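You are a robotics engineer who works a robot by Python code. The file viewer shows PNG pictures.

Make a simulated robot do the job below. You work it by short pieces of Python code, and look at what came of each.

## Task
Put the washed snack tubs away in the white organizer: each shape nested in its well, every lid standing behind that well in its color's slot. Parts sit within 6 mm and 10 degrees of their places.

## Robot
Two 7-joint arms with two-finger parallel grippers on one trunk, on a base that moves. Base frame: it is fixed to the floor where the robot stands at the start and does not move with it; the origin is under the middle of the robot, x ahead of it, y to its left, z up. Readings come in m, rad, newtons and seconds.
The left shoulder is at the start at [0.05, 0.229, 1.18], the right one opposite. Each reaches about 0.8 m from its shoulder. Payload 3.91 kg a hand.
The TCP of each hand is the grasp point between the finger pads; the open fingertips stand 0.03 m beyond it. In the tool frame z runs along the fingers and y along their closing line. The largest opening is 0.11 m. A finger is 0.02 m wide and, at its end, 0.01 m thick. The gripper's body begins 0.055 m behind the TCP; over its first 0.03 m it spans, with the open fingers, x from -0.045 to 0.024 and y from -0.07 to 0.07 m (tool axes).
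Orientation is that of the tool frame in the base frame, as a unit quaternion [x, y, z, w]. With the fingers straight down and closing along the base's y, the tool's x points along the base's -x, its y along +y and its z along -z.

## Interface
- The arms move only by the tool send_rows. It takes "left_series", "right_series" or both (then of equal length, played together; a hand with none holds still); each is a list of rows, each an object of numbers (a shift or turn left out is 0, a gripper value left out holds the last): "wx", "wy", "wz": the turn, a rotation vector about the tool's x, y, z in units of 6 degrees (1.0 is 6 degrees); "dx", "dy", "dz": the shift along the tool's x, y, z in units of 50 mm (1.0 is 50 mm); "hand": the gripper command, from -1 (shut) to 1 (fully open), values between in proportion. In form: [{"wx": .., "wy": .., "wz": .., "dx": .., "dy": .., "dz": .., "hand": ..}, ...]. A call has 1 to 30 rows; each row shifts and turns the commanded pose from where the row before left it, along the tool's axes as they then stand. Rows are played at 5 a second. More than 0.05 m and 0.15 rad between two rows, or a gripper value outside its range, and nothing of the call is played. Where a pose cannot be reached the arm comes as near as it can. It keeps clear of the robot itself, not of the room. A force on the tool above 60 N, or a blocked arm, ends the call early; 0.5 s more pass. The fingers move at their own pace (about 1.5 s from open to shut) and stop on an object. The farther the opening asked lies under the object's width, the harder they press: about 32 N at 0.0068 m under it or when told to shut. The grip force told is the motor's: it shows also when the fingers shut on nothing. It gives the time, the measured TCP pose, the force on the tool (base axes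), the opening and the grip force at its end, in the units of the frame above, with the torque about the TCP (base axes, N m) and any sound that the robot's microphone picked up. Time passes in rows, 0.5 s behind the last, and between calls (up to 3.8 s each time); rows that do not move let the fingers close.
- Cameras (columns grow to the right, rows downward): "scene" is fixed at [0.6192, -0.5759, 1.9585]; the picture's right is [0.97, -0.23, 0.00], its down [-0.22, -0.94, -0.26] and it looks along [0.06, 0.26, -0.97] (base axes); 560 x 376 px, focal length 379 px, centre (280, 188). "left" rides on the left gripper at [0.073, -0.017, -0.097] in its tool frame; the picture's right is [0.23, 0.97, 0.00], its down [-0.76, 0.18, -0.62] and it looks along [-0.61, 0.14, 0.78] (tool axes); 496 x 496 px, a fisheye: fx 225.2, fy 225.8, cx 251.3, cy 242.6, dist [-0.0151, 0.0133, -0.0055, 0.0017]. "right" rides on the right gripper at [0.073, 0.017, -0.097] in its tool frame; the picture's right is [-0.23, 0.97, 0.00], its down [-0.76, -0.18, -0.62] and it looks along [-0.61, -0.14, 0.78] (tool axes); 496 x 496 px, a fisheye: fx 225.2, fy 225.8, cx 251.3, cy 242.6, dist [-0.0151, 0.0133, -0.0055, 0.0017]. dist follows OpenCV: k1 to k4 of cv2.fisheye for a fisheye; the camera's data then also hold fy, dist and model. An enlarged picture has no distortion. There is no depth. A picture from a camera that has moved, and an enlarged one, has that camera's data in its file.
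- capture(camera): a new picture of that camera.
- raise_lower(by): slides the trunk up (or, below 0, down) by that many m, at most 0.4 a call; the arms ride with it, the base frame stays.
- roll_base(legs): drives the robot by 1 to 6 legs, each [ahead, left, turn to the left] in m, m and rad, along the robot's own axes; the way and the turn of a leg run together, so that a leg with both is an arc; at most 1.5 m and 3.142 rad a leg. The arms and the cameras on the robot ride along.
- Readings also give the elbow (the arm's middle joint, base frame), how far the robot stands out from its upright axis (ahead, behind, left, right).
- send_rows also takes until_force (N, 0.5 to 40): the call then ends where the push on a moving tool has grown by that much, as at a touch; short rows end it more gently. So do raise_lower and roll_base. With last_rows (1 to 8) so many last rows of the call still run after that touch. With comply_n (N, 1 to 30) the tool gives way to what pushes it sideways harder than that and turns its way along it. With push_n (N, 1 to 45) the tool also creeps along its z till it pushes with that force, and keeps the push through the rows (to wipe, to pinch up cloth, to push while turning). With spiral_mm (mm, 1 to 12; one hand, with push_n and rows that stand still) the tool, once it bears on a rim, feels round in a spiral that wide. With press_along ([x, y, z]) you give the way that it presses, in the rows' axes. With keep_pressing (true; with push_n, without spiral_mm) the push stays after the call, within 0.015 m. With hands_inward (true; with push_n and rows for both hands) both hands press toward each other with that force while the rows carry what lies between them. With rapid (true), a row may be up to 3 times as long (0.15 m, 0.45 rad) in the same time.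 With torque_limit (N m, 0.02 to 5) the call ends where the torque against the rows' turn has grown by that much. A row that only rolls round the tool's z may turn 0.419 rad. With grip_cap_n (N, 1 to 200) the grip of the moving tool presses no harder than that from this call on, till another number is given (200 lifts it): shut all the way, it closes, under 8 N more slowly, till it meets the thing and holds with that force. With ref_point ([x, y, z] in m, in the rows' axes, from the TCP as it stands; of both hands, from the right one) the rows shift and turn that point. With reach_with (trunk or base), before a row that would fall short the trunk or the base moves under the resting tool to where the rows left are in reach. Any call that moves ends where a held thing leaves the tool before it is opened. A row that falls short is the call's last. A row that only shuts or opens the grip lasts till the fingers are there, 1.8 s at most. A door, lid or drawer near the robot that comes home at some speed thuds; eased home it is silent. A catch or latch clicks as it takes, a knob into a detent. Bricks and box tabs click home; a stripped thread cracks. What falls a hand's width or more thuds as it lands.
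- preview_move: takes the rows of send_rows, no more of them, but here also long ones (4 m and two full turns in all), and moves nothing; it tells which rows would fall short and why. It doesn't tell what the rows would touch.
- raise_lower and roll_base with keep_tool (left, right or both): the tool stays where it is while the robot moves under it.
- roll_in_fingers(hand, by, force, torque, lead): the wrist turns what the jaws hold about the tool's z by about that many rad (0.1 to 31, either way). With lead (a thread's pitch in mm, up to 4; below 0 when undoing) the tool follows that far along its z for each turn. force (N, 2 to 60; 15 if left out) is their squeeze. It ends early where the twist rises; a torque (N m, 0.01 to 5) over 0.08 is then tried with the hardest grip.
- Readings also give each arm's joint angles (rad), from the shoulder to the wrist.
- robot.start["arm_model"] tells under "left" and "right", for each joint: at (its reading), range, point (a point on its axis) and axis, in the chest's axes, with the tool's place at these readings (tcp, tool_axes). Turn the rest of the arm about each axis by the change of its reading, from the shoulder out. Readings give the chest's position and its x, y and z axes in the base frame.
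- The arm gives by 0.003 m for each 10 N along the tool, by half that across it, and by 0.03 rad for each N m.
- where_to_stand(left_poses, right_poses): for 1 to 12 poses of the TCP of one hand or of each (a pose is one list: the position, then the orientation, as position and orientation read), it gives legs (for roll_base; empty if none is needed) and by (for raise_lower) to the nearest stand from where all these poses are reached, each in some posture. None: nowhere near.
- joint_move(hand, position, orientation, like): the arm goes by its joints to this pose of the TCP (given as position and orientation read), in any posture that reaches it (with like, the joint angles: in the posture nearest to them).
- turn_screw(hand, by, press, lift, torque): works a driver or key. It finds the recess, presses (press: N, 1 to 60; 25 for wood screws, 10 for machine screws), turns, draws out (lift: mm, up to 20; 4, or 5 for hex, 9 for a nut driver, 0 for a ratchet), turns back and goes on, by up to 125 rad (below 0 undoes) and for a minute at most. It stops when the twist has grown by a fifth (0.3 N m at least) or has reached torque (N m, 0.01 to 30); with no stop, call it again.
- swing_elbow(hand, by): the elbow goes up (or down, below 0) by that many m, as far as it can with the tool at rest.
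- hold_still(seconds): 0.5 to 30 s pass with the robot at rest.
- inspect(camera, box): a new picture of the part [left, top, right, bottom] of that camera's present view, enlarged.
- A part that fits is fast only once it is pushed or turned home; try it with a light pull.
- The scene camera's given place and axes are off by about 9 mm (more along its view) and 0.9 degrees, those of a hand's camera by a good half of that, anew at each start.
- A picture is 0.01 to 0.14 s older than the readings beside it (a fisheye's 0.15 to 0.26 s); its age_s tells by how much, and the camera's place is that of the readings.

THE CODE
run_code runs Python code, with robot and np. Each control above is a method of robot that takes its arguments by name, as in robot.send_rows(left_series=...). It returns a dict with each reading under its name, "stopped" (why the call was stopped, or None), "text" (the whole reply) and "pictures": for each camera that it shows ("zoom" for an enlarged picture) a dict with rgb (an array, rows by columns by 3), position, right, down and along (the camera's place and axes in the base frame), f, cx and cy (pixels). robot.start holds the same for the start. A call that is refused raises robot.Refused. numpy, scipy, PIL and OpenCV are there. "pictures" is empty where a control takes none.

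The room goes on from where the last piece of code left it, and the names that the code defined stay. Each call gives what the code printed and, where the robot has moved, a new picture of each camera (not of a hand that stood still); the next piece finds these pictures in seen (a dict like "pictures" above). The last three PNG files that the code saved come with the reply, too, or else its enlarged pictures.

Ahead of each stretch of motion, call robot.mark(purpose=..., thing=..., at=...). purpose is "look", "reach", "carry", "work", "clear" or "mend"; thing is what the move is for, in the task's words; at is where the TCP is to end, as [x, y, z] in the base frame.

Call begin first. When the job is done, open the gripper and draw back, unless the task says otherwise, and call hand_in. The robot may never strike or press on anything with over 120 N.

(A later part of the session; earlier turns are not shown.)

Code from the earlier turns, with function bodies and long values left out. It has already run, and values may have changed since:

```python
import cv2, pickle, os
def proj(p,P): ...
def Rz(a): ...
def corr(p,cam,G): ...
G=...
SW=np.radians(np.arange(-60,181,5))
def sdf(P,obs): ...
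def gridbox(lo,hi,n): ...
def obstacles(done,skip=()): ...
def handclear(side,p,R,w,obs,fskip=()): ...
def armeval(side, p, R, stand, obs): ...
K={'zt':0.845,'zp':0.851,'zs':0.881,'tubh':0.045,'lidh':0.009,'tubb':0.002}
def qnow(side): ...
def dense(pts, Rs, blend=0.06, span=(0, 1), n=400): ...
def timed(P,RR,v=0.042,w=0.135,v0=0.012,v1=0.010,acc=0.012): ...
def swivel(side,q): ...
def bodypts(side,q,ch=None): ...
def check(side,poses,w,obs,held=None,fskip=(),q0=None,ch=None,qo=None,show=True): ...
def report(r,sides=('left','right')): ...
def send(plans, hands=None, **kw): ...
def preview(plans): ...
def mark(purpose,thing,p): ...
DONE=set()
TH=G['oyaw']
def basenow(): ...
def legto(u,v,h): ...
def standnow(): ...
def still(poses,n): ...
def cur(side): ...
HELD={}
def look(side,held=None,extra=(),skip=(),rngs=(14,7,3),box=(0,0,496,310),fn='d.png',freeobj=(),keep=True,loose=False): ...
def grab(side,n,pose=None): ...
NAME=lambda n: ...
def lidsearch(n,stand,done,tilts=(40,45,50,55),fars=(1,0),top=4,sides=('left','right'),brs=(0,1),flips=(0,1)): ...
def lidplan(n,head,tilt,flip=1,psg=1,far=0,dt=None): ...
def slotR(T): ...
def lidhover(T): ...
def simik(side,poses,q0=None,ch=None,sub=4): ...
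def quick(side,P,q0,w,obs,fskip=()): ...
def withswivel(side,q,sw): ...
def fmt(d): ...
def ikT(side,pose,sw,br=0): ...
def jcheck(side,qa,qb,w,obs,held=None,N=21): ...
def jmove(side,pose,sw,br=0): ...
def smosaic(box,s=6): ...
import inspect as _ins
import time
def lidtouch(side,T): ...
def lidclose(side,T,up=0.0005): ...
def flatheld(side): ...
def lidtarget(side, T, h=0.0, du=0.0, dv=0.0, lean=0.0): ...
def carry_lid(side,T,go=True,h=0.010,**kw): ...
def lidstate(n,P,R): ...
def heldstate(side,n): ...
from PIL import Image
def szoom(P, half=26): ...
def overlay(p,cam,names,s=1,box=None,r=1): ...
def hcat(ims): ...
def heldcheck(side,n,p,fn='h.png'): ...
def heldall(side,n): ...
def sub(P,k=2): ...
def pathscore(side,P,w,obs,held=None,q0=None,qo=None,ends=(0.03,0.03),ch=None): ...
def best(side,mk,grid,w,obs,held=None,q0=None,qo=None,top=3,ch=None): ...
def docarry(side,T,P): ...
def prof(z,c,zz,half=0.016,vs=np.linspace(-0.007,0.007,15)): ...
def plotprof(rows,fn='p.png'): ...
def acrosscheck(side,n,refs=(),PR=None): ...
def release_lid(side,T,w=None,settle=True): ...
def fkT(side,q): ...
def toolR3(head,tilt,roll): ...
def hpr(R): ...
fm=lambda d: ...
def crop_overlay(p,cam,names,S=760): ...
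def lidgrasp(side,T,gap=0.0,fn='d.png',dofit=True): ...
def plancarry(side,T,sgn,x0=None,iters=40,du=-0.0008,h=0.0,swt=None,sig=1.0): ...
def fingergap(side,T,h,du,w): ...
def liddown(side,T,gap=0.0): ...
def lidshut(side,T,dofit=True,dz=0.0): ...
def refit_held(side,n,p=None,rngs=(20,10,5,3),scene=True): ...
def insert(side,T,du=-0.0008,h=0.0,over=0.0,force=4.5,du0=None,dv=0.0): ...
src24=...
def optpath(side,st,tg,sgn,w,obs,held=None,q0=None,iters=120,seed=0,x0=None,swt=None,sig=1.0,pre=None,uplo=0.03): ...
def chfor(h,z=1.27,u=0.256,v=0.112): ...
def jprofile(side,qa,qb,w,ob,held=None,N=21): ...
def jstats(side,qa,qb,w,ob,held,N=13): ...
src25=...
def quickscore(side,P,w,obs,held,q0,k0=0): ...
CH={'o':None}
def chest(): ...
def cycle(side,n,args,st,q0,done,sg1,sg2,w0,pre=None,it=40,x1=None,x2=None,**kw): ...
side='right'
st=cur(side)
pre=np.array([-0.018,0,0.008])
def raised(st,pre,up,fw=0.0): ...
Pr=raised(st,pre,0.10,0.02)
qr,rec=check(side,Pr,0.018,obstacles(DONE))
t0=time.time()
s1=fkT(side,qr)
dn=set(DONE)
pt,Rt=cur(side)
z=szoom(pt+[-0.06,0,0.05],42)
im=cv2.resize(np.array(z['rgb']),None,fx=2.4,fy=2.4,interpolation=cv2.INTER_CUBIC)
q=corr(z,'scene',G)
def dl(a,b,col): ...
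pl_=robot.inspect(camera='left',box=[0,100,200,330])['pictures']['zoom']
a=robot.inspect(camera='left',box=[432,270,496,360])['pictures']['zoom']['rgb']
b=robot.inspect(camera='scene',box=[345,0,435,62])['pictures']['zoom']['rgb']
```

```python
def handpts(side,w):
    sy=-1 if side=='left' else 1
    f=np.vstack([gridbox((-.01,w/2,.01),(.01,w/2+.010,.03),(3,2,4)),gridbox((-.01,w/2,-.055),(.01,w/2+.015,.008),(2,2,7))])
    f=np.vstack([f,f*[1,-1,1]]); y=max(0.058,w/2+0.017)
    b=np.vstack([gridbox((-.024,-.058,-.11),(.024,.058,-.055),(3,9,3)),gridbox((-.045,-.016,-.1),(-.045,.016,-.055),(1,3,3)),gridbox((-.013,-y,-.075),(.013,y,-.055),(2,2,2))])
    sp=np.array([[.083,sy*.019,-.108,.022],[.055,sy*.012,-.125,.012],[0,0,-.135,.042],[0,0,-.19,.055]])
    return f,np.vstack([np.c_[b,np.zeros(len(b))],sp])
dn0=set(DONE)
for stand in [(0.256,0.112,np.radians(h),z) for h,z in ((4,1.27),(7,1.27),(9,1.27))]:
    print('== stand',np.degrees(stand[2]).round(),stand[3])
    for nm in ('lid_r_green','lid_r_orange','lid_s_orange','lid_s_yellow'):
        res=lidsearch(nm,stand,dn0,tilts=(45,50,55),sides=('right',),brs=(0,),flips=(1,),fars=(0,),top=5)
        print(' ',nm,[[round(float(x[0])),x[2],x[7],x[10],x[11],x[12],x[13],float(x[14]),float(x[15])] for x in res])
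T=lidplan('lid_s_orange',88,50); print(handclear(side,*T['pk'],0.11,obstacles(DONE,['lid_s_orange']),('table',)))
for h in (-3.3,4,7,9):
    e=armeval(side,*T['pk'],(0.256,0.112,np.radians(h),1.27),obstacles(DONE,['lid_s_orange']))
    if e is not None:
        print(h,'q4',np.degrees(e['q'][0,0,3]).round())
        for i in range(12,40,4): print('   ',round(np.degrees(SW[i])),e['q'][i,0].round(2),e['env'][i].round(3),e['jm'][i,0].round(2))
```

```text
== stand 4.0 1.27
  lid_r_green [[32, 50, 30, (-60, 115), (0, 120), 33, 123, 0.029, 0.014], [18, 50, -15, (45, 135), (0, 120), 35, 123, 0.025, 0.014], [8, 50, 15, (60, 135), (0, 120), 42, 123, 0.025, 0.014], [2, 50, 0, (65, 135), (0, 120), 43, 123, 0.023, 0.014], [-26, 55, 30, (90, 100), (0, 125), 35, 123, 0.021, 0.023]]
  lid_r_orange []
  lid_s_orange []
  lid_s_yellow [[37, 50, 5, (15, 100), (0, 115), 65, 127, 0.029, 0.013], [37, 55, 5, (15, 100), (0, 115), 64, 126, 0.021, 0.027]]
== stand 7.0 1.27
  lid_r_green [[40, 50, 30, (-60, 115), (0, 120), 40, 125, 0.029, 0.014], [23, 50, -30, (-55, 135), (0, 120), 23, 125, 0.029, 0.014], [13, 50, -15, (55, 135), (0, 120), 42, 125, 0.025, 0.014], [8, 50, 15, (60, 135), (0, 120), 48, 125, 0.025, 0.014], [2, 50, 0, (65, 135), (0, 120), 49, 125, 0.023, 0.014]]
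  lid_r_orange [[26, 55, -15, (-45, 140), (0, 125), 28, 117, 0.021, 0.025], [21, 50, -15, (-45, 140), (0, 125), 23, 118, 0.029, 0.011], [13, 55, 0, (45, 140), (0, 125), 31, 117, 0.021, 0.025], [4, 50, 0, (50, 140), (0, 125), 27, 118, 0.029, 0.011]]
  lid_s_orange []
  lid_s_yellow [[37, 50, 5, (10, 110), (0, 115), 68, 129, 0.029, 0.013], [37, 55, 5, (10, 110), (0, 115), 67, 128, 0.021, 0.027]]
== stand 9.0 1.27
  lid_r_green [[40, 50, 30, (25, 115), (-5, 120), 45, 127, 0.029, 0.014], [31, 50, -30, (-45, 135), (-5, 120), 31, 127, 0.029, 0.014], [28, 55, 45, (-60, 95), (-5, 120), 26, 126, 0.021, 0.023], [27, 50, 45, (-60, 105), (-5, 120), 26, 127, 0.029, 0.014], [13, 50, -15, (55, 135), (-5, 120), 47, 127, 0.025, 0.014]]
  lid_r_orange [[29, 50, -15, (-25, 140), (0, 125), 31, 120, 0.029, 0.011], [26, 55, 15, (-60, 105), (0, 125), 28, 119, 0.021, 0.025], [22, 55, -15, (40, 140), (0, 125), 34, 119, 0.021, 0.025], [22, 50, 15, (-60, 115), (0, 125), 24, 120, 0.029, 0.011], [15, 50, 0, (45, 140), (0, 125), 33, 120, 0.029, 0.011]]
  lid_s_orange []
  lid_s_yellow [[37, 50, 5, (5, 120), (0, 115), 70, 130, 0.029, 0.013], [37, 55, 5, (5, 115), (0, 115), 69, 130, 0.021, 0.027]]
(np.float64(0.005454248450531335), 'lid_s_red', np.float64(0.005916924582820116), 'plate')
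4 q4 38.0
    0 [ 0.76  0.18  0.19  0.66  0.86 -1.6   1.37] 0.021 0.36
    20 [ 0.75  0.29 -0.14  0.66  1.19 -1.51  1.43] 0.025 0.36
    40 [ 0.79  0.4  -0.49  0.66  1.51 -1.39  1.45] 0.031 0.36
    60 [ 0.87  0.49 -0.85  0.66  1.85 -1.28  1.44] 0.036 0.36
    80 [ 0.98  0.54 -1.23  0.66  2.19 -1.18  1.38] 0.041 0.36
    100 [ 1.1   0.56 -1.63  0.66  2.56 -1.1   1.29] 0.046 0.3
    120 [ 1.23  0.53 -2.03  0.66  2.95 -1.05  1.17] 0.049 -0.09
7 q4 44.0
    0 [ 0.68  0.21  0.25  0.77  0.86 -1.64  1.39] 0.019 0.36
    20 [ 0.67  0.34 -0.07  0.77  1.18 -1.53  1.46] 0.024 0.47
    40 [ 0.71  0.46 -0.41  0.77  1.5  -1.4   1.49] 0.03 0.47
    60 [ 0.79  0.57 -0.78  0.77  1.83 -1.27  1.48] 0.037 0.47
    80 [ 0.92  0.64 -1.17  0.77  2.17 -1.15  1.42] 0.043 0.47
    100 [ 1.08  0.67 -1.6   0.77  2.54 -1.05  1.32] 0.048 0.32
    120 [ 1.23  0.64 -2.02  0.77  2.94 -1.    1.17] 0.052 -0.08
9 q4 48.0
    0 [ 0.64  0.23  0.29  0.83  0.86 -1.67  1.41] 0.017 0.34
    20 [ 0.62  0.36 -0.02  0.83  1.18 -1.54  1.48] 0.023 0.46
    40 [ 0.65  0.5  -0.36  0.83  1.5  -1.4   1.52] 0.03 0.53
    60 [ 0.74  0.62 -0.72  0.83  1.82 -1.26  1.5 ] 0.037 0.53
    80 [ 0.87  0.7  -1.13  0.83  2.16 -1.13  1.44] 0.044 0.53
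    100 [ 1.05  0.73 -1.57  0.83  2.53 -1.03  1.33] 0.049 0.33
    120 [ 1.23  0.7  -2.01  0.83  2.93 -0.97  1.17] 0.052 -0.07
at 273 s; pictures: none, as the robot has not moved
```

```python
t0=time.time()
CH['o']=chfor(8); s1=fkT(side,qr); print(s1[0],hpr(s1[1])); dn=set(DONE); CY={}
for a in ((-25,55),(30,53)):
    CY[a]=cycle(side,'lid_r_green',a,s1,qr,dn,-1,1,0.018,x1=[0.03,0.05,0.04,0.9,0.02,0,0.02],x2=[0.12,0.10,0.1,0.88,0.03,0,0.03],it=50,dt=0.0)
for sg in (1,-1):
    CY[sg]=cycle(side,'lid_s_yellow',(5,55),s1,qr,dn,sg,-sg,0.018,x1=[0.03,0.08,0.04,0.9,0.0,0,0.02],x2=[0.12,0.08,0.1,0.88,0.03,0,0.03],it=40)
CH['o']=None; print(time.time()-t0)
```

```text
[ 0.7731 -0.055   1.0456] [11.7701 38.0998  0.2906]
== lid_r_green (-25, 55) -1 1 [np.float64(0.018), 'lid_s_orange', np.float64(0.032), 'lid_r_orange']
  26.5 [ 0.04  0.05  0.04  0.93  0.02  0.03 -0.    0.03 -0.05 -0.03  0.   -0.11 -0.08] N 24 cl 0.059 body 0.035 arm 0.034 wall 0.154 tor 0.129 tuck 0.505 oth 0.345 jm 0.266 j4 0.377 err 0.000 sw 78.973 pen 0.663 [ 1.07  0.28 -1.44  0.83  0.17 -1.05 -1.52]
   pick q [ 1.03  0.2  -1.45  0.66  0.13 -0.95 -1.47] (np.float64(0.006180163273255074), 'lid_r_red', np.float64(0.1331191892058614))
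  81.7 [ 0.13  0.1   0.04  0.9   0.04 -0.01  0.03 -0.1  -0.    0.07  0.   -0.05  0.04] N 26 cl 0.033 body 0.018 arm 0.006 wall 0.118 tor 0.115 tuck 0.497 oth 0.239 jm 0.040 j4 0.130 err 0.000 sw 51.907 pen 51.476 [ 0.46  0.66 -1.07  2.27  0.13 -1.69  1.3 ]
   seat q [ 0.41  0.66 -1.11  2.19  0.07 -1.58  1.32] [np.float64(0.022), 'tub_r_blue', np.float64(0.004), 'slot_r_green'] (np.float64(0.09625286055780947), 'tub_s_blue', np.float64(0.11545902935281498))
== lid_r_green (30, 53) -1 1 [np.float64(0.023), 'lid_s_orange', np.float64(0.014), 'lid_r_orange']
  32.9 [ 0.03  0.02  0.07  0.91  0.02  0.   -0.    0.16 -0.05  0.02  0.   -0.13 -0.59] N 31 cl 0.042 body 0.024 arm 0.046 wall 0.097 tor 0.129 tuck 0.505 oth 0.355 jm 0.316 j4 0.378 err 0.000 sw 125.599 pen 0.064 [ 1.39  0.53 -2.21  0.93  0.83  0.05 -2.08]
   pick q [ 1.29  0.47 -2.2   0.78  0.83  0.12 -2.09] (np.float64(0.02811601939794349), 'lid_s_red', np.float64(0.17251649972512523))
  43.9 [ 0.09  0.09  0.08  0.86  0.01 -0.01  0.07  0.13  0.41  0.05 -0.15 -0.   -0.04] N 33 cl 0.031 body 0.023 arm 0.028 wall 0.074 tor 0.110 tuck 0.767 oth 0.239 jm 0.260 j4 0.128 err 0.000 sw 75.952 pen 6.902 [ 0.93  0.75 -1.6   2.28  0.27 -1.61  1.69]
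   seat q [ 0.88  0.74 -1.65  2.19  0.19 -1.53  1.72] [np.float64(0.018), 'tub_r_green', np.float64(0.004), 'slot_r_green'] (np.float64(0.10016839101725876), 'tub_r_blue', np.float64(0.10963434343082627))
== lid_s_yellow (5, 55) 1 -1 [np.float64(0.021), 'table', np.float64(0.029), 'side']
  292.0 [ 0.03  0.08  0.05  0.9  -0.03  0.    0.02  0.22 -0.11  0.05  0.   -0.21 -0.23] N 29 cl 0.028 body 0.044 arm 0.035 wall 0.154 tor -0.078 tuck -0.349 oth 0.063 jm 0.052 j4 0.298 err 0.152 sw -27.005 pen 260.447 [-0.08 -0.35 -0.27  1.63 -0.11 -0.59  2.94]
   pick q [-0.07 -0.35 -0.24  1.51 -0.08 -0.48  2.94] (np.float64(0.014174628867899879), 'tub_r_orange', np.float64(-0.07565382825579879))
  312.3 [ 0.09  0.09  0.04  0.92  0.08 -0.03  0.08  0.17  0.21 -0.15 -0.04  0.1  -0.35] N 28 cl 0.027 body 0.021 arm 0.014 wall 0.233 tor -0.077 tuck -0.350 oth 0.069 jm 0.031 j4 0.090 err 0.147 sw 8.951 pen 279.980 [-0.15  0.13  0.04  2.33  0.04 -1.58  0.17]
   seat q [-0.21  0.12  0.04  2.25  0.03 -1.44  0.17] [np.float64(0.027), 'tub_s_blue', np.float64(0.006), 'lid_s_green'] (np.float64(0.09654293814434399), 'tub_s_green', np.float64(0.04247118499158452))
== lid_s_yellow (5, 55) -1 1 [np.float64(0.021), 'table', np.float64(0.029), 'side']
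  29.4 [ 0.03  0.02  0.07  0.91 -0.01 -0.02  0.02  0.15 -0.07  0.14  0.    0.02  0.06] N 28 cl 0.029 body 0.044 arm 0.075 wall 0.154 tor 0.094 tuck 0.203 oth 0.077 jm 0.276 j4 0.345 err 0.000 sw 75.719 pen 0.001 [ 1.02 -0.1  -1.77  1.31  0.09 -1.43 -1.36]
   pick q [ 0.97 -0.13 -1.81  1.19  0.05 -1.35 -1.32] (np.float64(0.08137386544756249), 'stuff', np.float64(0.08585704380593744))
  53.1 [ 0.08  0.09  0.04  0.87  0.08 -0.01  0.05 -0.08  0.16  0.33  0.09 -0.42  0.17] N 31 cl 0.024 body 0.021 arm 0.081 wall 0.130 tor 0.086 tuck 0.161 oth 0.080 jm 0.144 j4 0.072 err 0.000 sw 32.453 pen 17.828 [-0.13  0.5  -0.14  2.33  0.19 -1.54  0.55]
   seat q [-0.19  0.48 -0.16  2.25  0.14 -1.4   0.55] [np.float64(0.027), 'tub_s_blue', np.float64(0.006), 'lid_s_green'] (np.float64(0.1033656473782485), 'tub_s_blue', np.float64(0.10549460358881683))
72.10148429870605
at 273 s; pictures: none, as the robot has not moved
```

```python
def scan(n,stand,heads,th,done):
    ob=obstacles(done,[n])
    for hd in heads:
        T=lidplan(n,hd,th,dt=0.0 if n[4]=='r' else None); hc=handclear(side,*T['pk'],T['w'],ob,('table',)); e=armeval(side,*T['pk'],stand,ob)
        if e is None: print(n,hd,'out'); continue
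        print(n,hd,'q4 %.0f hand %.3f %s fing %.3f'%(np.degrees(e['q'][0,0,3]),hc[0],hc[1],hc[2]),' | '.join('%d: %.0f q6 %.2f q7 %.1f'%(round(np.degrees(SW[i])),e['env'][i]*1000,e['q'][i,0,5],e['q'][i,0,6]) for i in range(12,37,4)))
S9=(0.256,0.112,np.radians(9),1.27)
scan('lid_r_green',S9,(-40,-30,-15,0,15,30,38,45),51,DONE)
scan('lid_r_orange',S9,(-30,-15,0,10,20),51,DONE)
```

```text
lid_r_green -40 out
lid_r_green -30 q4 33 hand 0.027 lid_s_orange fing 0.034 0: 10 q6 -0.88 q7 -2.0 | 20: 12 q6 -0.94 q7 -1.9 | 40: 15 q6 -0.98 q7 -1.7 | 60: 19 q6 -1.00 q7 -1.6 | 80: 23 q6 -0.98 q7 -1.5 | 100: 28 q6 -0.94 q7 -1.4 | 120: 32 q6 -0.88 q7 -1.3
lid_r_green -15 q4 48 hand 0.022 lid_s_orange fing 0.025 0: -4 q6 -0.76 q7 -2.4 | 20: -3 q6 -0.82 q7 -2.2 | 40: 2 q6 -0.86 q7 -2.0 | 60: 8 q6 -0.87 q7 -1.8 | 80: 15 q6 -0.85 q7 -1.7 | 100: 22 q6 -0.81 q7 -1.5 | 120: 29 q6 -0.74 q7 -1.3
lid_r_green 0 q4 54 hand 0.017 lid_r_red fing 0.020 0: -8 q6 -0.67 q7 -2.9 | 20: -7 q6 -0.69 q7 -2.7 | 40: -2 q6 -0.69 q7 -2.4 | 60: 4 q6 -0.67 q7 -2.2 | 80: 12 q6 -0.64 q7 -1.9 | 100: 20 q6 -0.59 q7 -1.6 | 120: 25 q6 -0.52 q7 -1.3
lid_r_green 15 q4 53 hand 0.022 lid_s_orange fing 0.019 0: -7 q6 -0.68 q7 2.8 | 20: -5 q6 -0.63 q7 3.1 | 40: -1 q6 -0.56 q7 -3.0 | 60: 5 q6 -0.49 q7 -2.7 | 80: 13 q6 -0.40 q7 -2.4 | 100: 21 q6 -0.32 q7 -2.0 | 120: 29 q6 -0.25 q7 -1.5
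lid_r_green 30 q4 46 hand 0.026 lid_s_orange fing 0.014 0: 3 q6 -0.78 q7 2.3 | 20: 4 q6 -0.69 q7 2.5 | 40: 8 q6 -0.58 q7 2.6 | 60: 13 q6 -0.45 q7 2.7 | 80: 20 q6 -0.32 q7 2.8 | 100: 27 q6 -0.18 q7 2.7 | 120: 33 q6 -0.08 q7 1.9
lid_r_green 38 q4 39 hand 0.027 table fing 0.014 0: 10 q6 -0.85 q7 2.1 | 20: 12 q6 -0.76 q7 2.2 | 40: 17 q6 -0.65 q7 2.2 | 60: 22 q6 -0.53 q7 2.3 | 80: 27 q6 -0.42 q7 2.2 | 100: 33 q6 -0.33 q7 2.0 | 120: 38 q6 -0.29 q7 1.7
lid_r_green 45 q4 28 hand 0.027 table fing 0.016 0: 20 q6 -0.90 q7 1.9 | 20: 21 q6 -0.82 q7 1.9 | 40: 24 q6 -0.74 q7 1.9 | 60: 30 q6 -0.66 q7 1.9 | 80: 36 q6 -0.58 q7 1.9 | 100: 40 q6 -0.53 q7 1.7 | 120: 43 q6 -0.51 q7 1.6
lid_r_orange -30 out
lid_r_orange -15 q4 33 hand 0.027 table fing 0.021 0: 15 q6 -0.55 q7 -2.7 | 20: 16 q6 -0.58 q7 -2.5 | 40: 20 q6 -0.59 q7 -2.3 | 60: 27 q6 -0.59 q7 -2.1 | 80: 33 q6 -0.56 q7 -1.9 | 100: 38 q6 -0.52 q7 -1.7 | 120: 42 q6 -0.46 q7 -1.6
lid_r_orange 0 q4 36 hand 0.027 table fing 0.015 0: 12 q6 -0.53 q7 3.0 | 20: 14 q6 -0.51 q7 -3.1 | 40: 19 q6 -0.47 q7 -2.9 | 60: 24 q6 -0.42 q7 -2.7 | 80: 29 q6 -0.36 q7 -2.4 | 100: 34 q6 -0.29 q7 -2.2 | 120: 39 q6 -0.21 q7 -1.8
lid_r_orange 10 q4 32 hand 0.027 table fing 0.015 0: 17 q6 -0.57 q7 2.5 | 20: 20 q6 -0.51 q7 2.7 | 40: 26 q6 -0.45 q7 2.8 | 60: 32 q6 -0.37 q7 3.0 | 80: 36 q6 -0.28 q7 3.1 | 100: 40 q6 -0.18 q7 -3.1 | 120: 44 q6 -0.09 q7 2.9
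lid_r_orange 20 q4 19 hand 0.027 table fing 0.020 0: 35 q6 -0.61 q7 2.1 | 20: 37 q6 -0.56 q7 2.2 | 40: 40 q6 -0.51 q7 2.2 | 60: 44 q6 -0.45 q7 2.2 | 80: 48 q6 -0.40 q7 2.2 | 100: 52 q6 -0.35 q7 2.1 | 120: 53 q6 -0.33 q7 1.9
at 273 s; pictures: none, as the robot has not moved
```

```python
T=lidplan('lid_s_yellow',5,55); ob=obstacles(DONE,['lid_s_yellow'])
for h in (-3.3,0,3,6):
    e=armeval(side,*T['pk'],(0.256,0.112,np.radians(h),1.27),ob); print(h,'q4',np.degrees(e['q'][0,0,3]).round())
    for i in range(20,37,4): print('   ',round(np.degrees(SW[i])),e['q'][i,0].round(2),e['env'][i].round(3),e['tor'][i].round(3),e['jm'][i,0].round(2))
```

```text
-3.3 q4 56.0
    40 [ 0.64 -0.33 -1.41  0.98 -0.37 -1.16 -1.7 ] 0.073 0.028 0.07
    60 [ 0.82 -0.32 -1.67  0.98 -0.13 -1.2  -1.53] 0.081 0.045 0.08
    80 [ 0.98 -0.36 -1.92  0.98  0.12 -1.2  -1.35] 0.081 0.053 0.04
    100 [ 1.14 -0.43 -2.17  0.98  0.36 -1.16 -1.18] 0.081 0.054 -0.03
    120 [ 1.27 -0.54 -2.42  0.98  0.59 -1.09 -1.01] 0.081 0.046 -0.14
0 q4 60.0
    40 [ 0.64 -0.27 -1.39  1.05 -0.37 -1.2  -1.7 ] 0.066 0.037 0.13
    60 [ 0.82 -0.26 -1.65  1.05 -0.13 -1.24 -1.52] 0.08 0.054 0.14
    80 [ 0.99 -0.29 -1.9   1.05  0.11 -1.25 -1.33] 0.081 0.064 0.11
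    100 [ 1.16 -0.37 -2.16  1.05  0.35 -1.21 -1.15] 0.081 0.065 0.03
    120 [ 1.3  -0.48 -2.4   1.05  0.58 -1.13 -0.97] 0.081 0.056 -0.08
3 q4 63.0
    40 [ 0.64 -0.21 -1.37  1.1  -0.37 -1.24 -1.69] 0.06 0.044 0.19
    60 [ 0.82 -0.2  -1.63  1.1  -0.14 -1.28 -1.5 ] 0.077 0.063 0.2
    80 [ 1.   -0.23 -1.89  1.1   0.11 -1.29 -1.31] 0.081 0.073 0.17
    100 [ 1.17 -0.31 -2.14  1.1   0.35 -1.24 -1.12] 0.081 0.074 0.09
    120 [ 1.32 -0.43 -2.39  1.1   0.58 -1.16 -0.94] 0.081 0.066 -0.03
6 q4 66.0
    40 [ 0.63 -0.16 -1.34  1.16 -0.38 -1.27 -1.68] 0.054 0.051 0.24
    60 [ 0.82 -0.14 -1.61  1.16 -0.14 -1.32 -1.49] 0.074 0.071 0.26
    80 [ 1.01 -0.18 -1.87  1.16  0.1  -1.33 -1.29] 0.081 0.082 0.23
    100 [ 1.18 -0.25 -2.13  1.16  0.34 -1.28 -1.09] 0.081 0.083 0.15
    120 [ 1.33 -0.37 -2.38  1.16  0.57 -1.2  -0.91] 0.081 0.075 0.03
at 273 s; pictures: none, as the robot has not moved
```

```python
exec(src25.replace("max(0,0.024-cl)*2000","max(0,0.019-cl)*2000"))
t0=time.time()
CH['o']=chfor(8); s1=fkT(side,qr); dn=set(DONE)
c1=cycle(side,'lid_s_yellow',(5,57),s1,qr,dn,-1,1,0.018,x1=list(CY[-1]['o1'][0]),x2=list(CY[-1]['o2'][0]),it=120); dn.add('lid_s_yellow')
CH['o']=None; print(time.time()-t0)
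```

```text
== lid_s_yellow (5, 57) -1 1 [np.float64(0.018), 'table', np.float64(0.029), 'side']
  28.2 [ 0.03  0.02  0.05  0.97  0.    0.    0.01  0.01  0.05  0.19 -0.04  0.04 -0.02] N 27 cl 0.023 body 0.044 arm 0.076 wall 0.154 tor 0.094 tuck 0.192 oth 0.079 jm 0.265 j4 0.369 err 0.000 sw 78.945 pen 0.001 [ 1.04 -0.11 -1.82  1.3   0.09 -1.43 -1.31]
   pick q [ 0.99 -0.14 -1.86  1.19  0.05 -1.36 -1.27] (np.float64(0.07964573002576168), 'stuff', np.float64(0.08560545055745096))
  44.6 [ 0.08  0.07  0.1   0.89  0.06 -0.04  0.1   0.22 -0.26  0.55  0.24 -1.    0.43] N 34 cl 0.019 body 0.018 arm 0.071 wall 0.075 tor 0.086 tuck 0.157 oth 0.072 jm 0.256 j4 0.100 err 0.000 sw 48.157 pen 5.506 [-0.04  0.74 -0.29  2.32  0.31 -1.51  0.79]
   seat q [-0.09  0.72 -0.33  2.24  0.24 -1.4   0.79] [np.float64(0.033), 'tub_s_blue', np.float64(0.006), 'lid_s_green'] (np.float64(0.07776313686426312), 'wallR', np.float64(0.14306528301792226))
69.31193947792053
at 273 s; pictures: none, as the robot has not moved
```

```python
t0=time.time(); CH['o']=chfor(8); dn=set(DONE)|{'lid_s_yellow'}
c2=cycle(side,'lid_s_orange',(88,52),c1['seat'],c1['q'],dn,1,-1,0.099,x1=[0.13,0.10,0.22,0.85,0,-0.02,0.02],x2=[0.14,0.09,0.22,0.85,0,-0.02,0.02],it=80); dn.add('lid_s_orange')
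CH['o']=None; print(time.time()-t0)
```

```text
== lid_s_orange (88, 52) 1 -1 [np.float64(0.005), 'lid_s_red', np.float64(0.006), 'plate']
  48.2 [ 0.1   0.14  0.4   0.76  0.04 -0.05 -0.02  0.58 -0.4   0.16  0.43  0.16 -0.3 ] N 28 cl 0.025 body 0.005 arm 0.042 wall 0.074 tor 0.131 tuck 0.496 oth 0.364 jm 0.257 j4 0.141 err 0.000 sw 17.542 pen 14.623 [ 0.63  0.35  0.01  0.92  1.18 -1.61  1.55]
   pick q [ 0.65  0.34 -0.    0.77  1.17 -1.55  1.44] (np.float64(0.023293892283073353), 'lid_s_red', np.float64(0.13396103245681817))
  51.9 [ 0.14  0.12  0.23  0.81  0.01 -0.06  0.03  0.48 -0.25  0.06  0.11 -0.39  0.42] N 26 cl 0.019 body 0.012 arm 0.023 wall 0.076 tor 0.134 tuck 0.489 oth 0.367 jm 0.292 j4 0.125 err 0.000 sw 48.397 pen 20.287 [-0.    0.74 -0.32  2.27  0.26 -1.43  0.79]
   seat q [-0.05  0.72 -0.35  2.19  0.19 -1.32  0.8 ] [np.float64(0.025), 'tub_s_blue', np.float64(0.006), 'lid_s_yellow'] (np.float64(0.08055909322372973), 'wallR', np.float64(0.14309378768707837))
44.002699851989746
at 273 s; pictures: none, as the robot has not moved
```

```python
def showpath(P,q0,k=2):
    qs=simik(side,P,q0,sub=2)
    for (p_,R_),(q,e) in list(zip(P,qs))[::k]: print('  ',p_.round(3),hpr(R_).round(),'sw %.0f'%swivel(side,q),q.round(2))
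CH['o']=chfor(8)
q1=simik(side,[c1['o1'][2][-1],c1['T']['pk']],q0=c1['o1'][1]['q'])[-1][0]; showpath(c1['o2'][2],q1)
print(); showpath(c2['o1'][2],c1['q']); print()
q1=simik(side,[c2['o1'][2][-1],c2['T']['pk']],q0=c2['o1'][1]['q'])[-1][0]; showpath(c2['o2'][2],q1)
CH['o']=None
```

```text
[0.732 0.28  0.877] [  5.  57. 180.] sw 79 [ 0.99 -0.14 -1.86  1.19  0.05 -1.36 -1.27]
   [0.732 0.28  0.903] [  5.  57. 180.] sw 79 [ 1.03 -0.11 -1.83  1.27  0.08 -1.41 -1.3 ]
   [0.734 0.267 0.952] [   8.   57. -173.] sw 78 [ 1.09 -0.01 -1.76  1.49  0.09 -1.47 -1.26]
   [0.738 0.236 0.98 ] [  16.   59. -154.] sw 76 [ 1.08  0.18 -1.68  1.71  0.02 -1.4  -1.08]
   [0.742 0.207 0.998] [  23.   63. -137.] sw 73 [ 1.03  0.34 -1.62  1.85 -0.08 -1.29 -0.89]
   [0.745 0.182 1.013] [  27.   68. -121.] sw 71 [ 0.95  0.48 -1.54  1.95 -0.2  -1.16 -0.67]
   [0.748 0.158 1.027] [  28.   76. -107.] sw 68 [ 0.84  0.57 -1.46  2.   -0.39 -1.05 -0.42]
   [0.751 0.135 1.04 ] [ 27.  83. -93.] sw 65 [ 0.72  0.63 -1.36  2.02 -0.6  -0.99 -0.13]
   [0.752 0.111 1.051] [ 24.  90. -79.] sw 61 [ 0.6   0.66 -1.27  2.03 -0.81 -0.97  0.18]
   [0.751 0.087 1.06 ] [ 20.  97. -65.] sw 58 [ 0.5   0.66 -1.19  2.03 -1.   -0.99  0.49]
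   [0.749 0.062 1.067] [ 13.  94. -53.] sw 54 [ 0.44  0.66 -1.11  2.1  -0.92 -1.1   0.58]
   [0.745 0.036 1.072] [  6.  84. -43.] sw 51 [ 0.41  0.66 -1.01  2.22 -0.66 -1.26  0.55]
   [0.737 0.009 1.071] [  1.  72. -34.] sw 49 [ 0.39  0.66 -0.89  2.31 -0.41 -1.43  0.56]
   [ 0.726 -0.019  1.066] [ -2.  61. -25.] sw 47 [ 0.36  0.66 -0.74  2.37 -0.17 -1.58  0.61]
   [ 0.71  -0.047  1.054] [ -3.  49. -16.] sw 45 [ 0.31  0.67 -0.57  2.41  0.08 -1.7   0.69]
   [ 0.691 -0.081  1.035] [-2. 37. -4.] sw 45 [ 0.2   0.71 -0.35  2.41  0.35 -1.75  0.77]
   [ 0.679 -0.101  0.988] [-0. 33. -0.] sw 48 [ 0.01  0.75 -0.27  2.37  0.37 -1.6   0.79]
   [ 0.679 -0.101  0.964] [-0. 33. -0.] sw 48 [-0.04  0.74 -0.29  2.32  0.31 -1.51  0.79]

   [ 0.679 -0.101  0.927] [-0. 33. -0.] sw 48 [-0.09  0.72 -0.33  2.24  0.24 -1.4   0.79]
   [ 0.679 -0.101  0.953] [-0. 33. -0.] sw 48 [-0.05  0.74 -0.3   2.3   0.29 -1.48  0.79]
   [ 0.689 -0.104  1.013] [-0. 33. -0.] sw 47 [ 0.09  0.75 -0.25  2.37  0.43 -1.67  0.78]
   [ 0.756 -0.123  1.027] [ 3. 33.  4.] sw 45 [ 0.27  0.73 -0.22  2.14  0.55 -1.62  0.66]
   [ 0.777 -0.125  1.028] [26. 35. 32.] sw 40 [ 0.25  0.69 -0.06  2.02  0.78 -1.5   0.62]
   [ 0.792 -0.124  1.029] [43. 42. 55.] sw 35 [ 0.24  0.62  0.06  1.89  0.99 -1.43  0.58]
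   [ 0.805 -0.12   1.032] [53. 53. 72.] sw 29 [ 0.25  0.55  0.16  1.77  1.18 -1.38  0.54]
   [ 0.815 -0.113  1.035] [58. 55. 88.] sw 25 [ 0.31  0.51  0.17  1.68  1.24 -1.43  0.69]
   [ 0.823 -0.103  1.039] [ 63.  53. 106.] sw 24 [ 0.4   0.5   0.12  1.61  1.23 -1.52  0.96]
   [ 0.829 -0.092  1.043] [ 70.  51. 125.] sw 22 [ 0.49  0.47  0.09  1.52  1.23 -1.61  1.22]
   [ 0.835 -0.08   1.041] [ 76.  52. 144.] sw 19 [ 0.57  0.44  0.07  1.42  1.24 -1.67  1.44]
   [ 0.84  -0.071  1.029] [ 82.  54. 163.] sw 17 [ 0.61  0.4   0.07  1.29  1.25 -1.71  1.63]
   [ 0.842 -0.068  1.   ] [  88.   52. -180.] sw 17 [ 0.66  0.38  0.03  1.15  1.22 -1.75  1.77]
   [ 0.842 -0.068  0.939] [  88.   52. -180.] sw 17 [ 0.63  0.36  0.02  1.    1.19 -1.66  1.62]
   [ 0.842 -0.068  0.914] [  88.   52. -180.] sw 18 [ 0.63  0.35  0.01  0.92  1.18 -1.61  1.55]

   [ 0.842 -0.068  0.879] [  88.   52. -180.] sw 17 [ 0.65  0.34 -0.    0.77  1.17 -1.55  1.44]
   [ 0.842 -0.068  0.905] [  88.   52. -180.] sw 18 [ 0.64  0.35  0.01  0.88  1.18 -1.6   1.52]
   [ 0.842 -0.068  0.967] [  88.   52. -180.] sw 17 [ 0.64  0.37  0.03  1.07  1.2  -1.7   1.69]
   [ 0.837 -0.074  1.009] [ 84.  53. 163.] sw 18 [ 0.6   0.4   0.06  1.25  1.25 -1.71  1.57]
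   [ 0.827 -0.087  1.031] [ 79.  56. 146.] sw 18 [ 0.54  0.44  0.11  1.37  1.31 -1.69  1.36]
   [ 0.816 -0.101  1.046] [ 77.  59. 129.] sw 19 [ 0.48  0.46  0.17  1.45  1.37 -1.68  1.12]
   [ 0.803 -0.116  1.058] [ 72.  52. 112.] sw 23 [ 0.45  0.53  0.15  1.58  1.32 -1.68  0.98]
   [ 0.789 -0.127  1.07 ] [65. 46. 94.] sw 27 [ 0.39  0.6   0.15  1.73  1.27 -1.67  0.85]
   [ 0.769 -0.132  1.079] [56. 42. 73.] sw 32 [ 0.31  0.65  0.16  1.91  1.2  -1.64  0.72]
   [ 0.747 -0.126  1.084] [44. 42. 50.] sw 36 [ 0.21  0.69  0.17  2.1   1.09 -1.57  0.61]
   [ 0.725 -0.113  1.08 ] [25. 38. 27.] sw 41 [ 0.18  0.74  0.03  2.29  0.84 -1.61  0.69]
   [ 0.706 -0.102  1.052] [ 1. 38.  1.] sw 46 [ 0.19  0.76 -0.23  2.39  0.46 -1.69  0.78]
   [ 0.705 -0.101  0.993] [-0. 38.  0.] sw 48 [ 0.05  0.75 -0.29  2.32  0.31 -1.51  0.79]
   [ 0.705 -0.101  0.968] [-0. 38.  0.] sw 48 [-0.    0.74 -0.32  2.27  0.26 -1.43  0.79]
at 273 s; pictures: none, as the robot has not moved
```

```python
exec(src25.replace("max(0,0.024-cl)*2000","max(0,0.019-cl)*2000").replace("max(0,0.25-jm)*100","max(0,0.2-jm)*100").replace("max(0,0.12-j4)*150","max(0,0.11-j4)*150"))
exec(src24[:src24.index('def quickscore')].replace("1.5*np.linalg.norm(x[7:])","5*np.linalg.norm(x[7:])"))
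CH['o']=chfor(8); T=c1['T']; n='lid_s_yellow'; q1=simik(side,[c1['o1'][2][-1],T['pk']],q0=c1['o1'][1]['q'])[-1][0]
old=HELD[side]; grab(side,n,T['pk']); hp=heldall(side,n); tg=lidtarget(side,T,K['zs']-K['zp']+0.010); HELD[side]=old; R_={}
for i,x0 in enumerate(([0.10,0.075,0.05,0.8,0,0,0.04],[0.09,0.07,0.05,0.9,0.03,-0.04,0.07])):
    R_[i]=optpath(side,T['pk'],tg,1,0.085,obstacles(DONE,[n]),held=hp,q0=q1,x0=x0,iters=130,seed=i)
b=min(R_.values(),key=lambda o:o[1]['pen']); showpath(b[2],q1)
CH['o']=None
```

```text
39.6 [ 0.06  0.05  0.04  0.86  0.01 -0.05  0.09  0.04 -0.04  0.29  0.21 -0.66  0.3 ] N 31 cl 0.020 body 0.018 arm 0.079 wall 0.079 tor 0.086 tuck 0.157 oth 0.076 jm 0.201 j4 0.116 err 0.000 sw 46.652 pen 1.892 [-0.05  0.72 -0.28  2.32  0.31 -1.52  0.77]
  37.7 [ 0.09  0.07  0.06  0.95  0.09 -0.07  0.1  -0.11  0.31  0.32  0.1   0.04  0.4 ] N 29 cl 0.022 body 0.018 arm 0.080 wall 0.104 tor 0.086 tuck 0.157 oth 0.077 jm 0.199 j4 0.114 err 0.000 sw 38.532 pen 2.016 [-0.08  0.59 -0.19  2.32  0.26 -1.56  0.64]
   [0.732 0.28  0.877] [  5.  57. 180.] sw 79 [ 0.99 -0.14 -1.86  1.19  0.05 -1.36 -1.27]
   [0.732 0.279 0.902] [   5.   57. -179.] sw 79 [ 1.03 -0.11 -1.83  1.28  0.07 -1.41 -1.28]
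   [0.731 0.266 0.939] [   6.   56. -166.] sw 75 [ 1.04 -0.03 -1.73  1.45  0.07 -1.49 -1.15]
   [0.729 0.237 0.964] [   7.   56. -149.] sw 70 [ 1.01  0.1  -1.64  1.63  0.03 -1.54 -0.97]
   [0.727 0.208 0.979] [   9.   56. -133.] sw 66 [ 0.95  0.2  -1.54  1.77 -0.01 -1.56 -0.78]
   [0.725 0.182 0.993] [  11.   58. -116.] sw 62 [ 0.88  0.31 -1.47  1.9  -0.1  -1.53 -0.57]
   [0.723 0.157 1.006] [ 14.  63. -99.] sw 60 [ 0.8   0.41 -1.42  2.   -0.23 -1.47 -0.35]
   [0.722 0.133 1.018] [ 14.  69. -84.] sw 57 [ 0.71  0.49 -1.36  2.08 -0.37 -1.41 -0.12]
   [0.719 0.109 1.029] [ 13.  75. -69.] sw 55 [ 0.61  0.56 -1.3   2.14 -0.51 -1.36  0.14]
   [0.717 0.083 1.039] [ 11.  78. -55.] sw 52 [ 0.52  0.6  -1.22  2.19 -0.62 -1.35  0.37]
   [0.713 0.056 1.047] [  5.  69. -44.] sw 49 [ 0.48  0.59 -1.09  2.27 -0.44 -1.5   0.44]
   [0.709 0.027 1.051] [  0.  60. -34.] sw 46 [ 0.44  0.58 -0.93  2.34 -0.25 -1.64  0.52]
   [ 0.703 -0.005  1.051] [ -2.  50. -23.] sw 43 [ 0.39  0.59 -0.74  2.38 -0.03 -1.75  0.62]
   [ 0.694 -0.042  1.041] [ -2.  40. -11.] sw 41 [ 0.3   0.61 -0.52  2.4   0.2  -1.81  0.72]
   [ 0.682 -0.089  1.012] [-0. 33. -0.] sw 44 [ 0.11  0.69 -0.28  2.39  0.38 -1.72  0.77]
   [ 0.679 -0.101  0.972] [-0. 33. -0.] sw 47 [-0.03  0.72 -0.27  2.34  0.32 -1.55  0.77]
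at 273 s; pictures: none, as the robot has not moved
```

```python
CH['o']=None; side='right'; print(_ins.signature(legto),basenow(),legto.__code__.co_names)
Pr=raised(cur(side),pre,0.10,0.02); qr,rec=check(side,Pr,0.018,obstacles(DONE))
for h in (0,3,6,8.5):
    for s_,q_ in (('right',qr),('left',qnow('left'))):
        B=bodypts(s_,q_,chfor(h)); print(h,s_,(sdf(B[:,:3],obstacles(DONE)).min(1)-B[:,3]).min().round(3),end='; ')
print()
b0=basenow(); leg=[0.0,0.0,float(np.radians(8)-standnow()[2])]; print(leg)
if preview({side:Pr})=='every row is in reach':
    mark('clear','red square lid',Pr[-1][0]); r=send({side:Pr})
    if not r['stopped']:
        mark('reach','yellow square lid',c1['T']['pk'][0]); r=robot.roll_base(legs=[leg]); report(r); print(standnow(),np.degrees(standnow()[2]))
```

```text
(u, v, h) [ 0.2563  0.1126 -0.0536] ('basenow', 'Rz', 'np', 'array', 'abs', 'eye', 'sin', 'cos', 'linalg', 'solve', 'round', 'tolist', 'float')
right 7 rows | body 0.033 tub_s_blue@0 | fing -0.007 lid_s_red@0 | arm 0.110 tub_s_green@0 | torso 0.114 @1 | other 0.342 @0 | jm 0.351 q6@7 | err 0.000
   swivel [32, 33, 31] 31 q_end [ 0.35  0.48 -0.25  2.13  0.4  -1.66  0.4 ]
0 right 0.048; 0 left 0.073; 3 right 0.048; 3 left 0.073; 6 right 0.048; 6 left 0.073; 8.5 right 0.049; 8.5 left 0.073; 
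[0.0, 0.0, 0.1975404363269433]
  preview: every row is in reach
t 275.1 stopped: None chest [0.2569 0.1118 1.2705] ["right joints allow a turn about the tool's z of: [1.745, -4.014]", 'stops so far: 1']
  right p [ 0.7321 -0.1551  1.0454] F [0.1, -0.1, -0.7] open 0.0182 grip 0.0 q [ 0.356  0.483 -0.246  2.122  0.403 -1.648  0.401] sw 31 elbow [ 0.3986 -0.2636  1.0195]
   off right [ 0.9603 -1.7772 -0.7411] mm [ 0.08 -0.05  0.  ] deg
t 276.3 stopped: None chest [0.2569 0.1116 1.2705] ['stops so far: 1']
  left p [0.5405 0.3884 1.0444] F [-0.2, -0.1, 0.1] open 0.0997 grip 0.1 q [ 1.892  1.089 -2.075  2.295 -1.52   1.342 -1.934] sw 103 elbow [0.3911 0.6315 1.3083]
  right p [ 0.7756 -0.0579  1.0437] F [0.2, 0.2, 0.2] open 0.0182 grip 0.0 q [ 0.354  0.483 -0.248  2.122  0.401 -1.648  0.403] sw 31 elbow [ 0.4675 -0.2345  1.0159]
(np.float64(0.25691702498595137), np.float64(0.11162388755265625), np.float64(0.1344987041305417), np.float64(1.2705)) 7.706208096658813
at 276 s; pictures: scene, right, left
```

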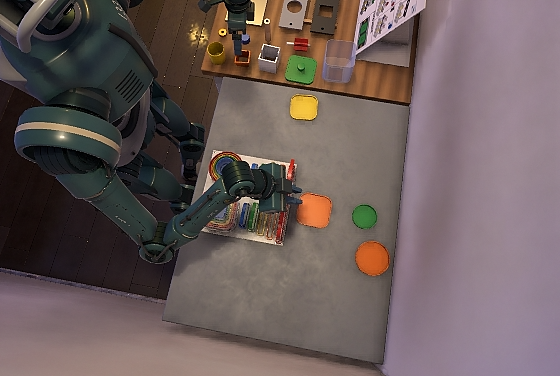

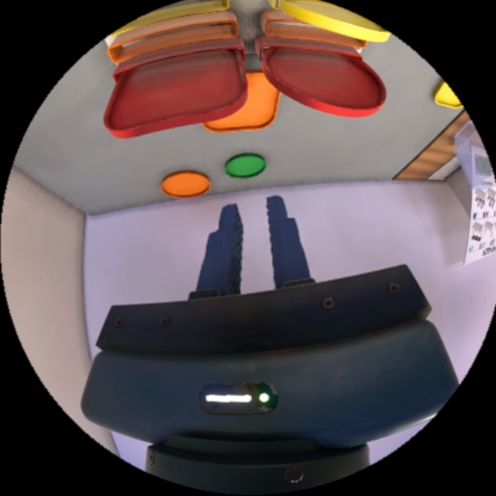

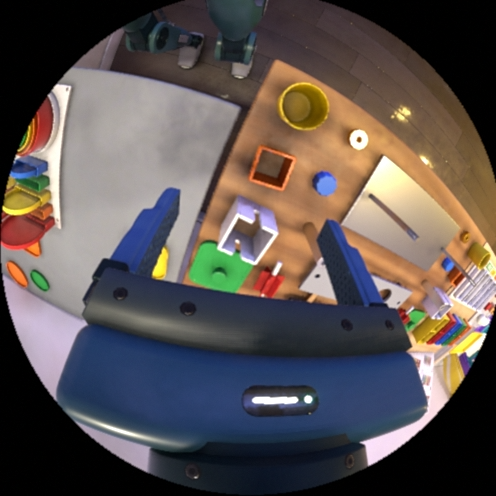

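```python
n='lid_s_yellow'; T=TR=lidplan(n,5,57); obs=obstacles(DONE); hov=(T['pk'][0]+[0,0,0.035],T['pk'][1])
o1=optpath(side,cur(side),hov,-1,T['w'],obs,x0=[0.005,0.04,0.04,0.93,0.0,0.0,0.02],iters=40,uplo=0.002)
P=o1[2]; q,rec=check(side,P+[T['pk']],T['w'],obstacles(DONE,[n]),fskip=('table',))
if o1[1]['pen']<1 and preview({side:P})=='every row is in reach':
    mark('reach',NAME(n),T['pk'][0]); r=send({side:still(P,3)},{side:{2:T['w']}})
    p=look(side,freeobj=[n])
```

```text
28.3 [ 0.    0.04  0.04  0.96 -0.02 -0.01  0.01  0.07  0.    0.05  0.    0.02  0.03] N 27 cl 0.020 body 0.044 arm 0.071 wall 0.152 tor 0.093 tuck 0.187 oth 0.071 jm 0.289 j4 0.386 err 0.000 sw 78.124 pen 0.001 [ 1.04 -0.11 -1.82  1.3   0.08 -1.43 -1.32]
right 28 rows | body 0.018 table@28 | fing 0.013 lid_r_red@7 | arm 0.070 tub_s_red@6 | torso 0.084 @28 | other 0.003 @26 | jm 0.259 q2@28 | err 0.000
   swivel [31, 32, 37, 42, 48, 54, 61, 68, 75, 77] 77 q_end [ 0.98 -0.14 -1.85  1.18  0.03 -1.36 -1.28]
  preview: every row is in reach
t 282.4 stopped: None chest [0.2569 0.1119 1.2705] ["right joints allow a turn about the tool's z of: [2.793, -2.094]", 'stops so far: 1']
  right p [0.7314 0.2791 0.9141] F [0.2, -0.4, 0.8] open 0.0996 grip 0.1 q [ 1.026 -0.106 -1.799  1.309  0.063 -1.438 -1.326] sw 77 elbow [ 0.5904 -0.0217  1.1084]
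   off right [-1.0846 -0.4637  1.7387] mm [ 0.14 -0.04 -0.  ] deg
v54(r) n285 0.27px; 
  tool [0.7314 0.2798 0.9146] vs reading [0.0399 0.6367 0.5014] mm [-0.11 -0.07  0.01] deg
at 282 s; pictures: scene, right, d.png
```

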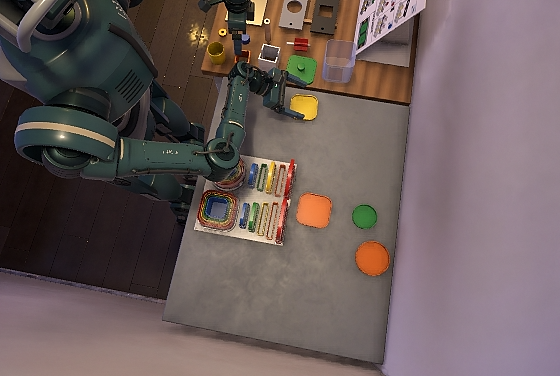

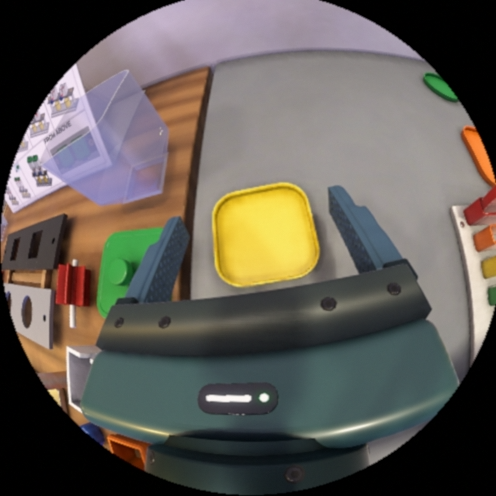

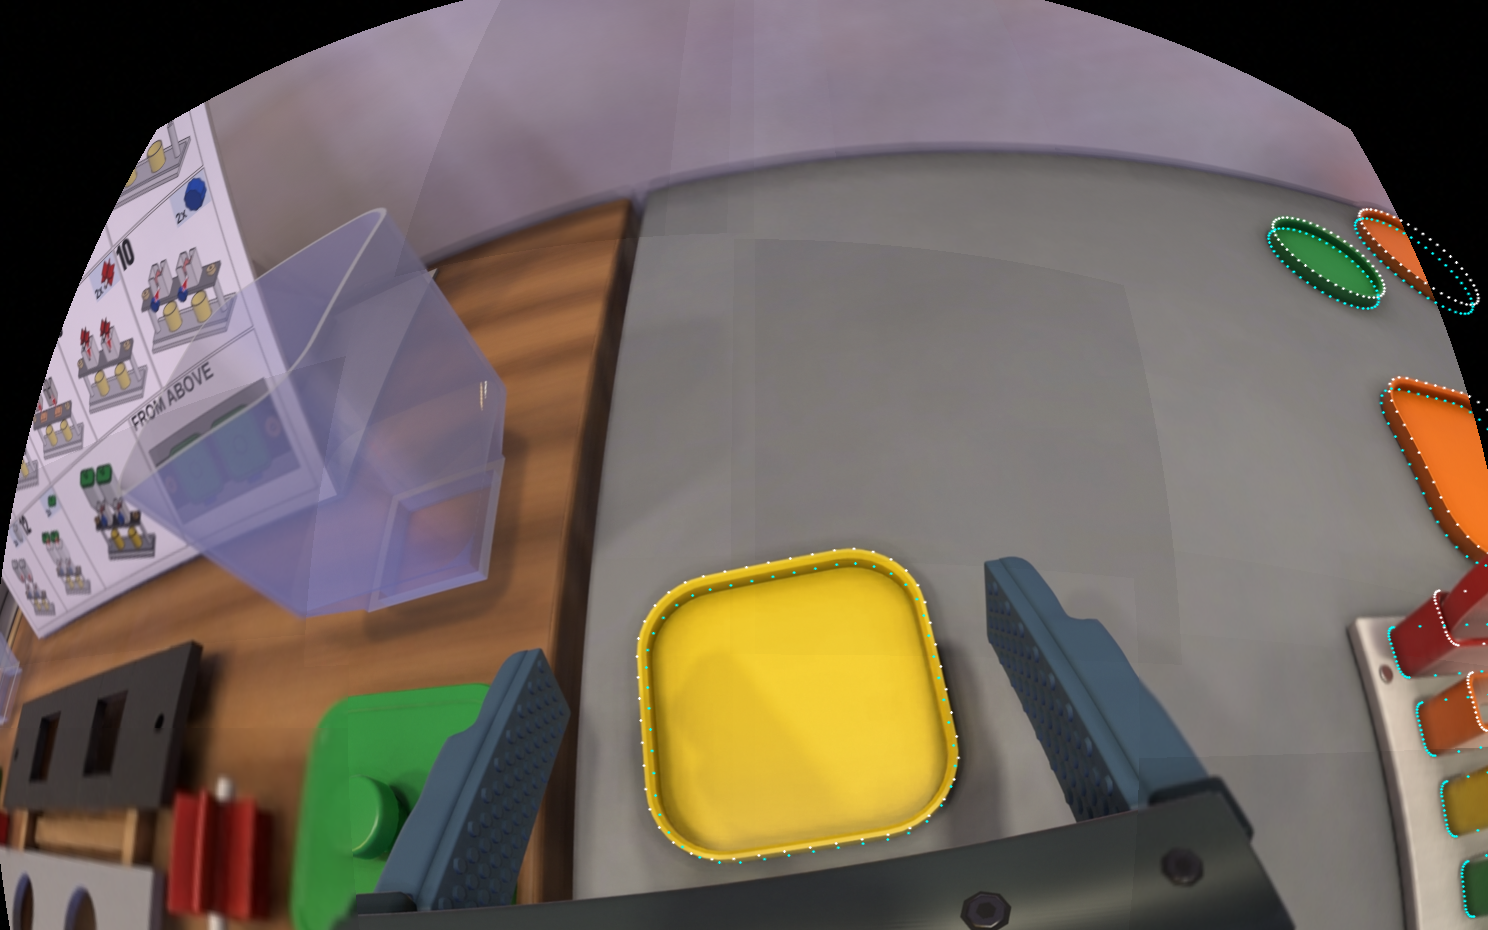

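```python
pl_,Rl=cur('left'); tp=np.array((0.525,0.465,1.075)); PL=timed(*dense([pl_,(pl_+tp)/2,tp],[Rl,Rl]),v=0.035,acc=0.009,v0=0.008,v1=0.007)
q,rec=check('left',PL,0.1,obstacles(DONE)); print([round(r_[2],3) for r_ in rec])
keep=cur(side)
if preview({'left':PL})=='every row is in reach':
    mark('clear','left hand, out of the way of the yellow square lid',tp); r=send({'left':PL})
    p=look(side,freeobj=[n],keep=False,fn=None)
    p=lidgrasp(side,T,gap=0.0)
exec(src25.replace("max(0,0.024-cl)*2000","max(0,0.019-cl)*2000").replace("max(0,0.25-jm)*100","max(0,0.2-jm)*100").replace("max(0,0.12-j4)*150","max(0,0.11-j4)*150").replace("PO=bodypts(o,qnow(o))[::3]","PO=bodypts(o,qnow(o))[::2]").replace("np.vstack([B[::3],Y[::6]])[:,None]-PO[None,:,:3],axis=2)-PO[None,:,3])","np.vstack([B[-4:],B[::4],Y[::6]])[:,None]-PO[None,:,:3],axis=2)-PO[None,:,3]-0.03)"))
o=plancarry(side,T,1,x0=list(R_[1][0]),iters=80,h=0.001,sig=0.5); showpath(o[2],None,3)
```

```text
left 6 rows | body 0.107 rod@6 | fing 0.045 rod@6 | arm 0.202 rod@4 | torso 0.209 @0 | other 0.005 @0 | jm 0.215 q4@2 | err 0.000
   swivel [103, 99, 95] 95 q_end [ 2.01  1.38 -2.07  2.28 -1.48  1.52 -2.22]
[np.float64(0.005), np.float64(0.012), np.float64(0.026), np.float64(0.048), np.float64(0.068), np.float64(0.082), np.float64(0.088)]
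  preview: every row is in reach
t 284.0 stopped: None chest [0.2569 0.1119 1.2705] ["left joints allow a turn about the tool's z of: [0.698, -5.236]", 'stops so far: 1']
  left p [0.5239 0.4653 1.0757] F [-0.4, 1.5, 0.0] open 0.0997 grip 0.1 q [ 1.983  1.388 -2.035  2.274 -1.484  1.531 -2.22 ] sw 95 elbow [0.3061 0.6543 1.2903]
   off left [-1.0963  0.3169  0.7   ] mm [-0.11 -0.03  0.  ] deg
v55(r) n280 0.30px; 
  tool [0.7317 0.2796 0.9148] vs reading [0.1167 0.5941 0.5416] mm [-0.14 -0.07  0.09] deg
t 286.9 stopped: None chest [0.2562 0.1123 1.269 ] ["right joints allow a turn about the tool's z of: [2.793, -2.094]", 'stops so far: 1']
  right p [0.7301 0.2803 0.8756] F [0.2, -0.5, -0.2] open 0.0847 grip 32.4 q [ 0.979 -0.143 -1.857  1.185  0.035 -1.36  -1.271] sw 78 elbow [ 0.5764 -0.0128  1.0932]
   off right [-1.4666  0.8142 -0.7613] mm [ 0.27 -0.11 -0.14] deg
   opening 0.0847 lid 0.08557303945104908
   mean F [ 0.3478 -0.0272  0.25  ]
v55(r) n81 0.18px; 
  tool [0.7329 0.2797 0.8767] vs reading [ 2.7364 -0.6095  1.0834] mm [-0.13 -0.02 -0.04] deg
v55(r) n72 0.12px; 
   lid change [ 1.1  0.4 -0.5 -3.7] [0.1285 0.0779 0.1603 4.5002]
   corner rel lid [-5.7 -0.1  0.6] in hand [-0.0079 -0.0001  0.0348]
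  37.9 [ 0.08  0.07  0.05  0.96  0.07 -0.06  0.11 -0.04  0.11  0.29  0.22  0.04  0.36] N 29 cl 0.023 body 0.017 arm 0.078 wall 0.103 tor 0.084 tuck 0.148 oth 0.097 jm 0.221 j4 0.110 err 0.000 sw 38.825 pen 2.773 [-0.07  0.6  -0.2   2.32  0.26 -1.56  0.65]
right 30 rows | body 0.017 table@0 | fing 0.000 table@0 | arm 0.078 stuff@0 | torso 0.084 @0 | other 0.086 @3 | jm 0.110 q4@25 | err 0.000
   held -0 8 25 47 68 83 91 97 83 69 56 45 35 29 27 28 32 36 40 42 41 38 32 26 23 26 22 15 15 10 -6
   swivel [78, 76, 69, 62, 56, 50, 45, 42, 40, 37, 38] 38 q_end [-0.13  0.58 -0.23  2.24  0.2  -1.44  0.64]
   [0.733 0.28  0.877] [   5.   57. -180.] sw 78 [ 0.98 -0.14 -1.86  1.18  0.04 -1.36 -1.27]
   [0.733 0.278 0.927] [   5.   56. -176.] sw 77 [ 1.05 -0.09 -1.77  1.35  0.09 -1.46 -1.28]
   [0.74  0.233 0.988] [   4.   52. -154.] sw 69 [ 1.06  0.08 -1.56  1.62  0.16 -1.59 -1.09]
   [0.749 0.18  1.018] [   5.   47. -130.] sw 63 [ 0.99  0.25 -1.36  1.82  0.22 -1.64 -0.88]
   [0.756 0.132 1.045] [   9.   43. -104.] sw 56 [ 0.91  0.37 -1.14  1.95  0.3  -1.66 -0.66]
   [0.76  0.084 1.067] [ 15.  41. -77.] sw 50 [ 0.8   0.48 -0.9   2.06  0.41 -1.66 -0.43]
   [0.756 0.033 1.081] [ 19.  40. -50.] sw 46 [ 0.66  0.57 -0.66  2.16  0.51 -1.65 -0.18]
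   [ 0.738 -0.02   1.078] [ 12.  39. -33.] sw 43 [ 0.51  0.61 -0.49  2.27  0.48 -1.75  0.13]
   [ 0.703 -0.069  1.052] [  5.  36. -15.] sw 40 [ 0.27  0.64 -0.31  2.38  0.42 -1.79  0.43]
   [ 0.679 -0.101  0.988] [-0. 33. -0.] sw 38 [-0.02  0.6  -0.19  2.36  0.3  -1.65  0.65]
at 287 s; pictures: scene, right, left, h.png
```

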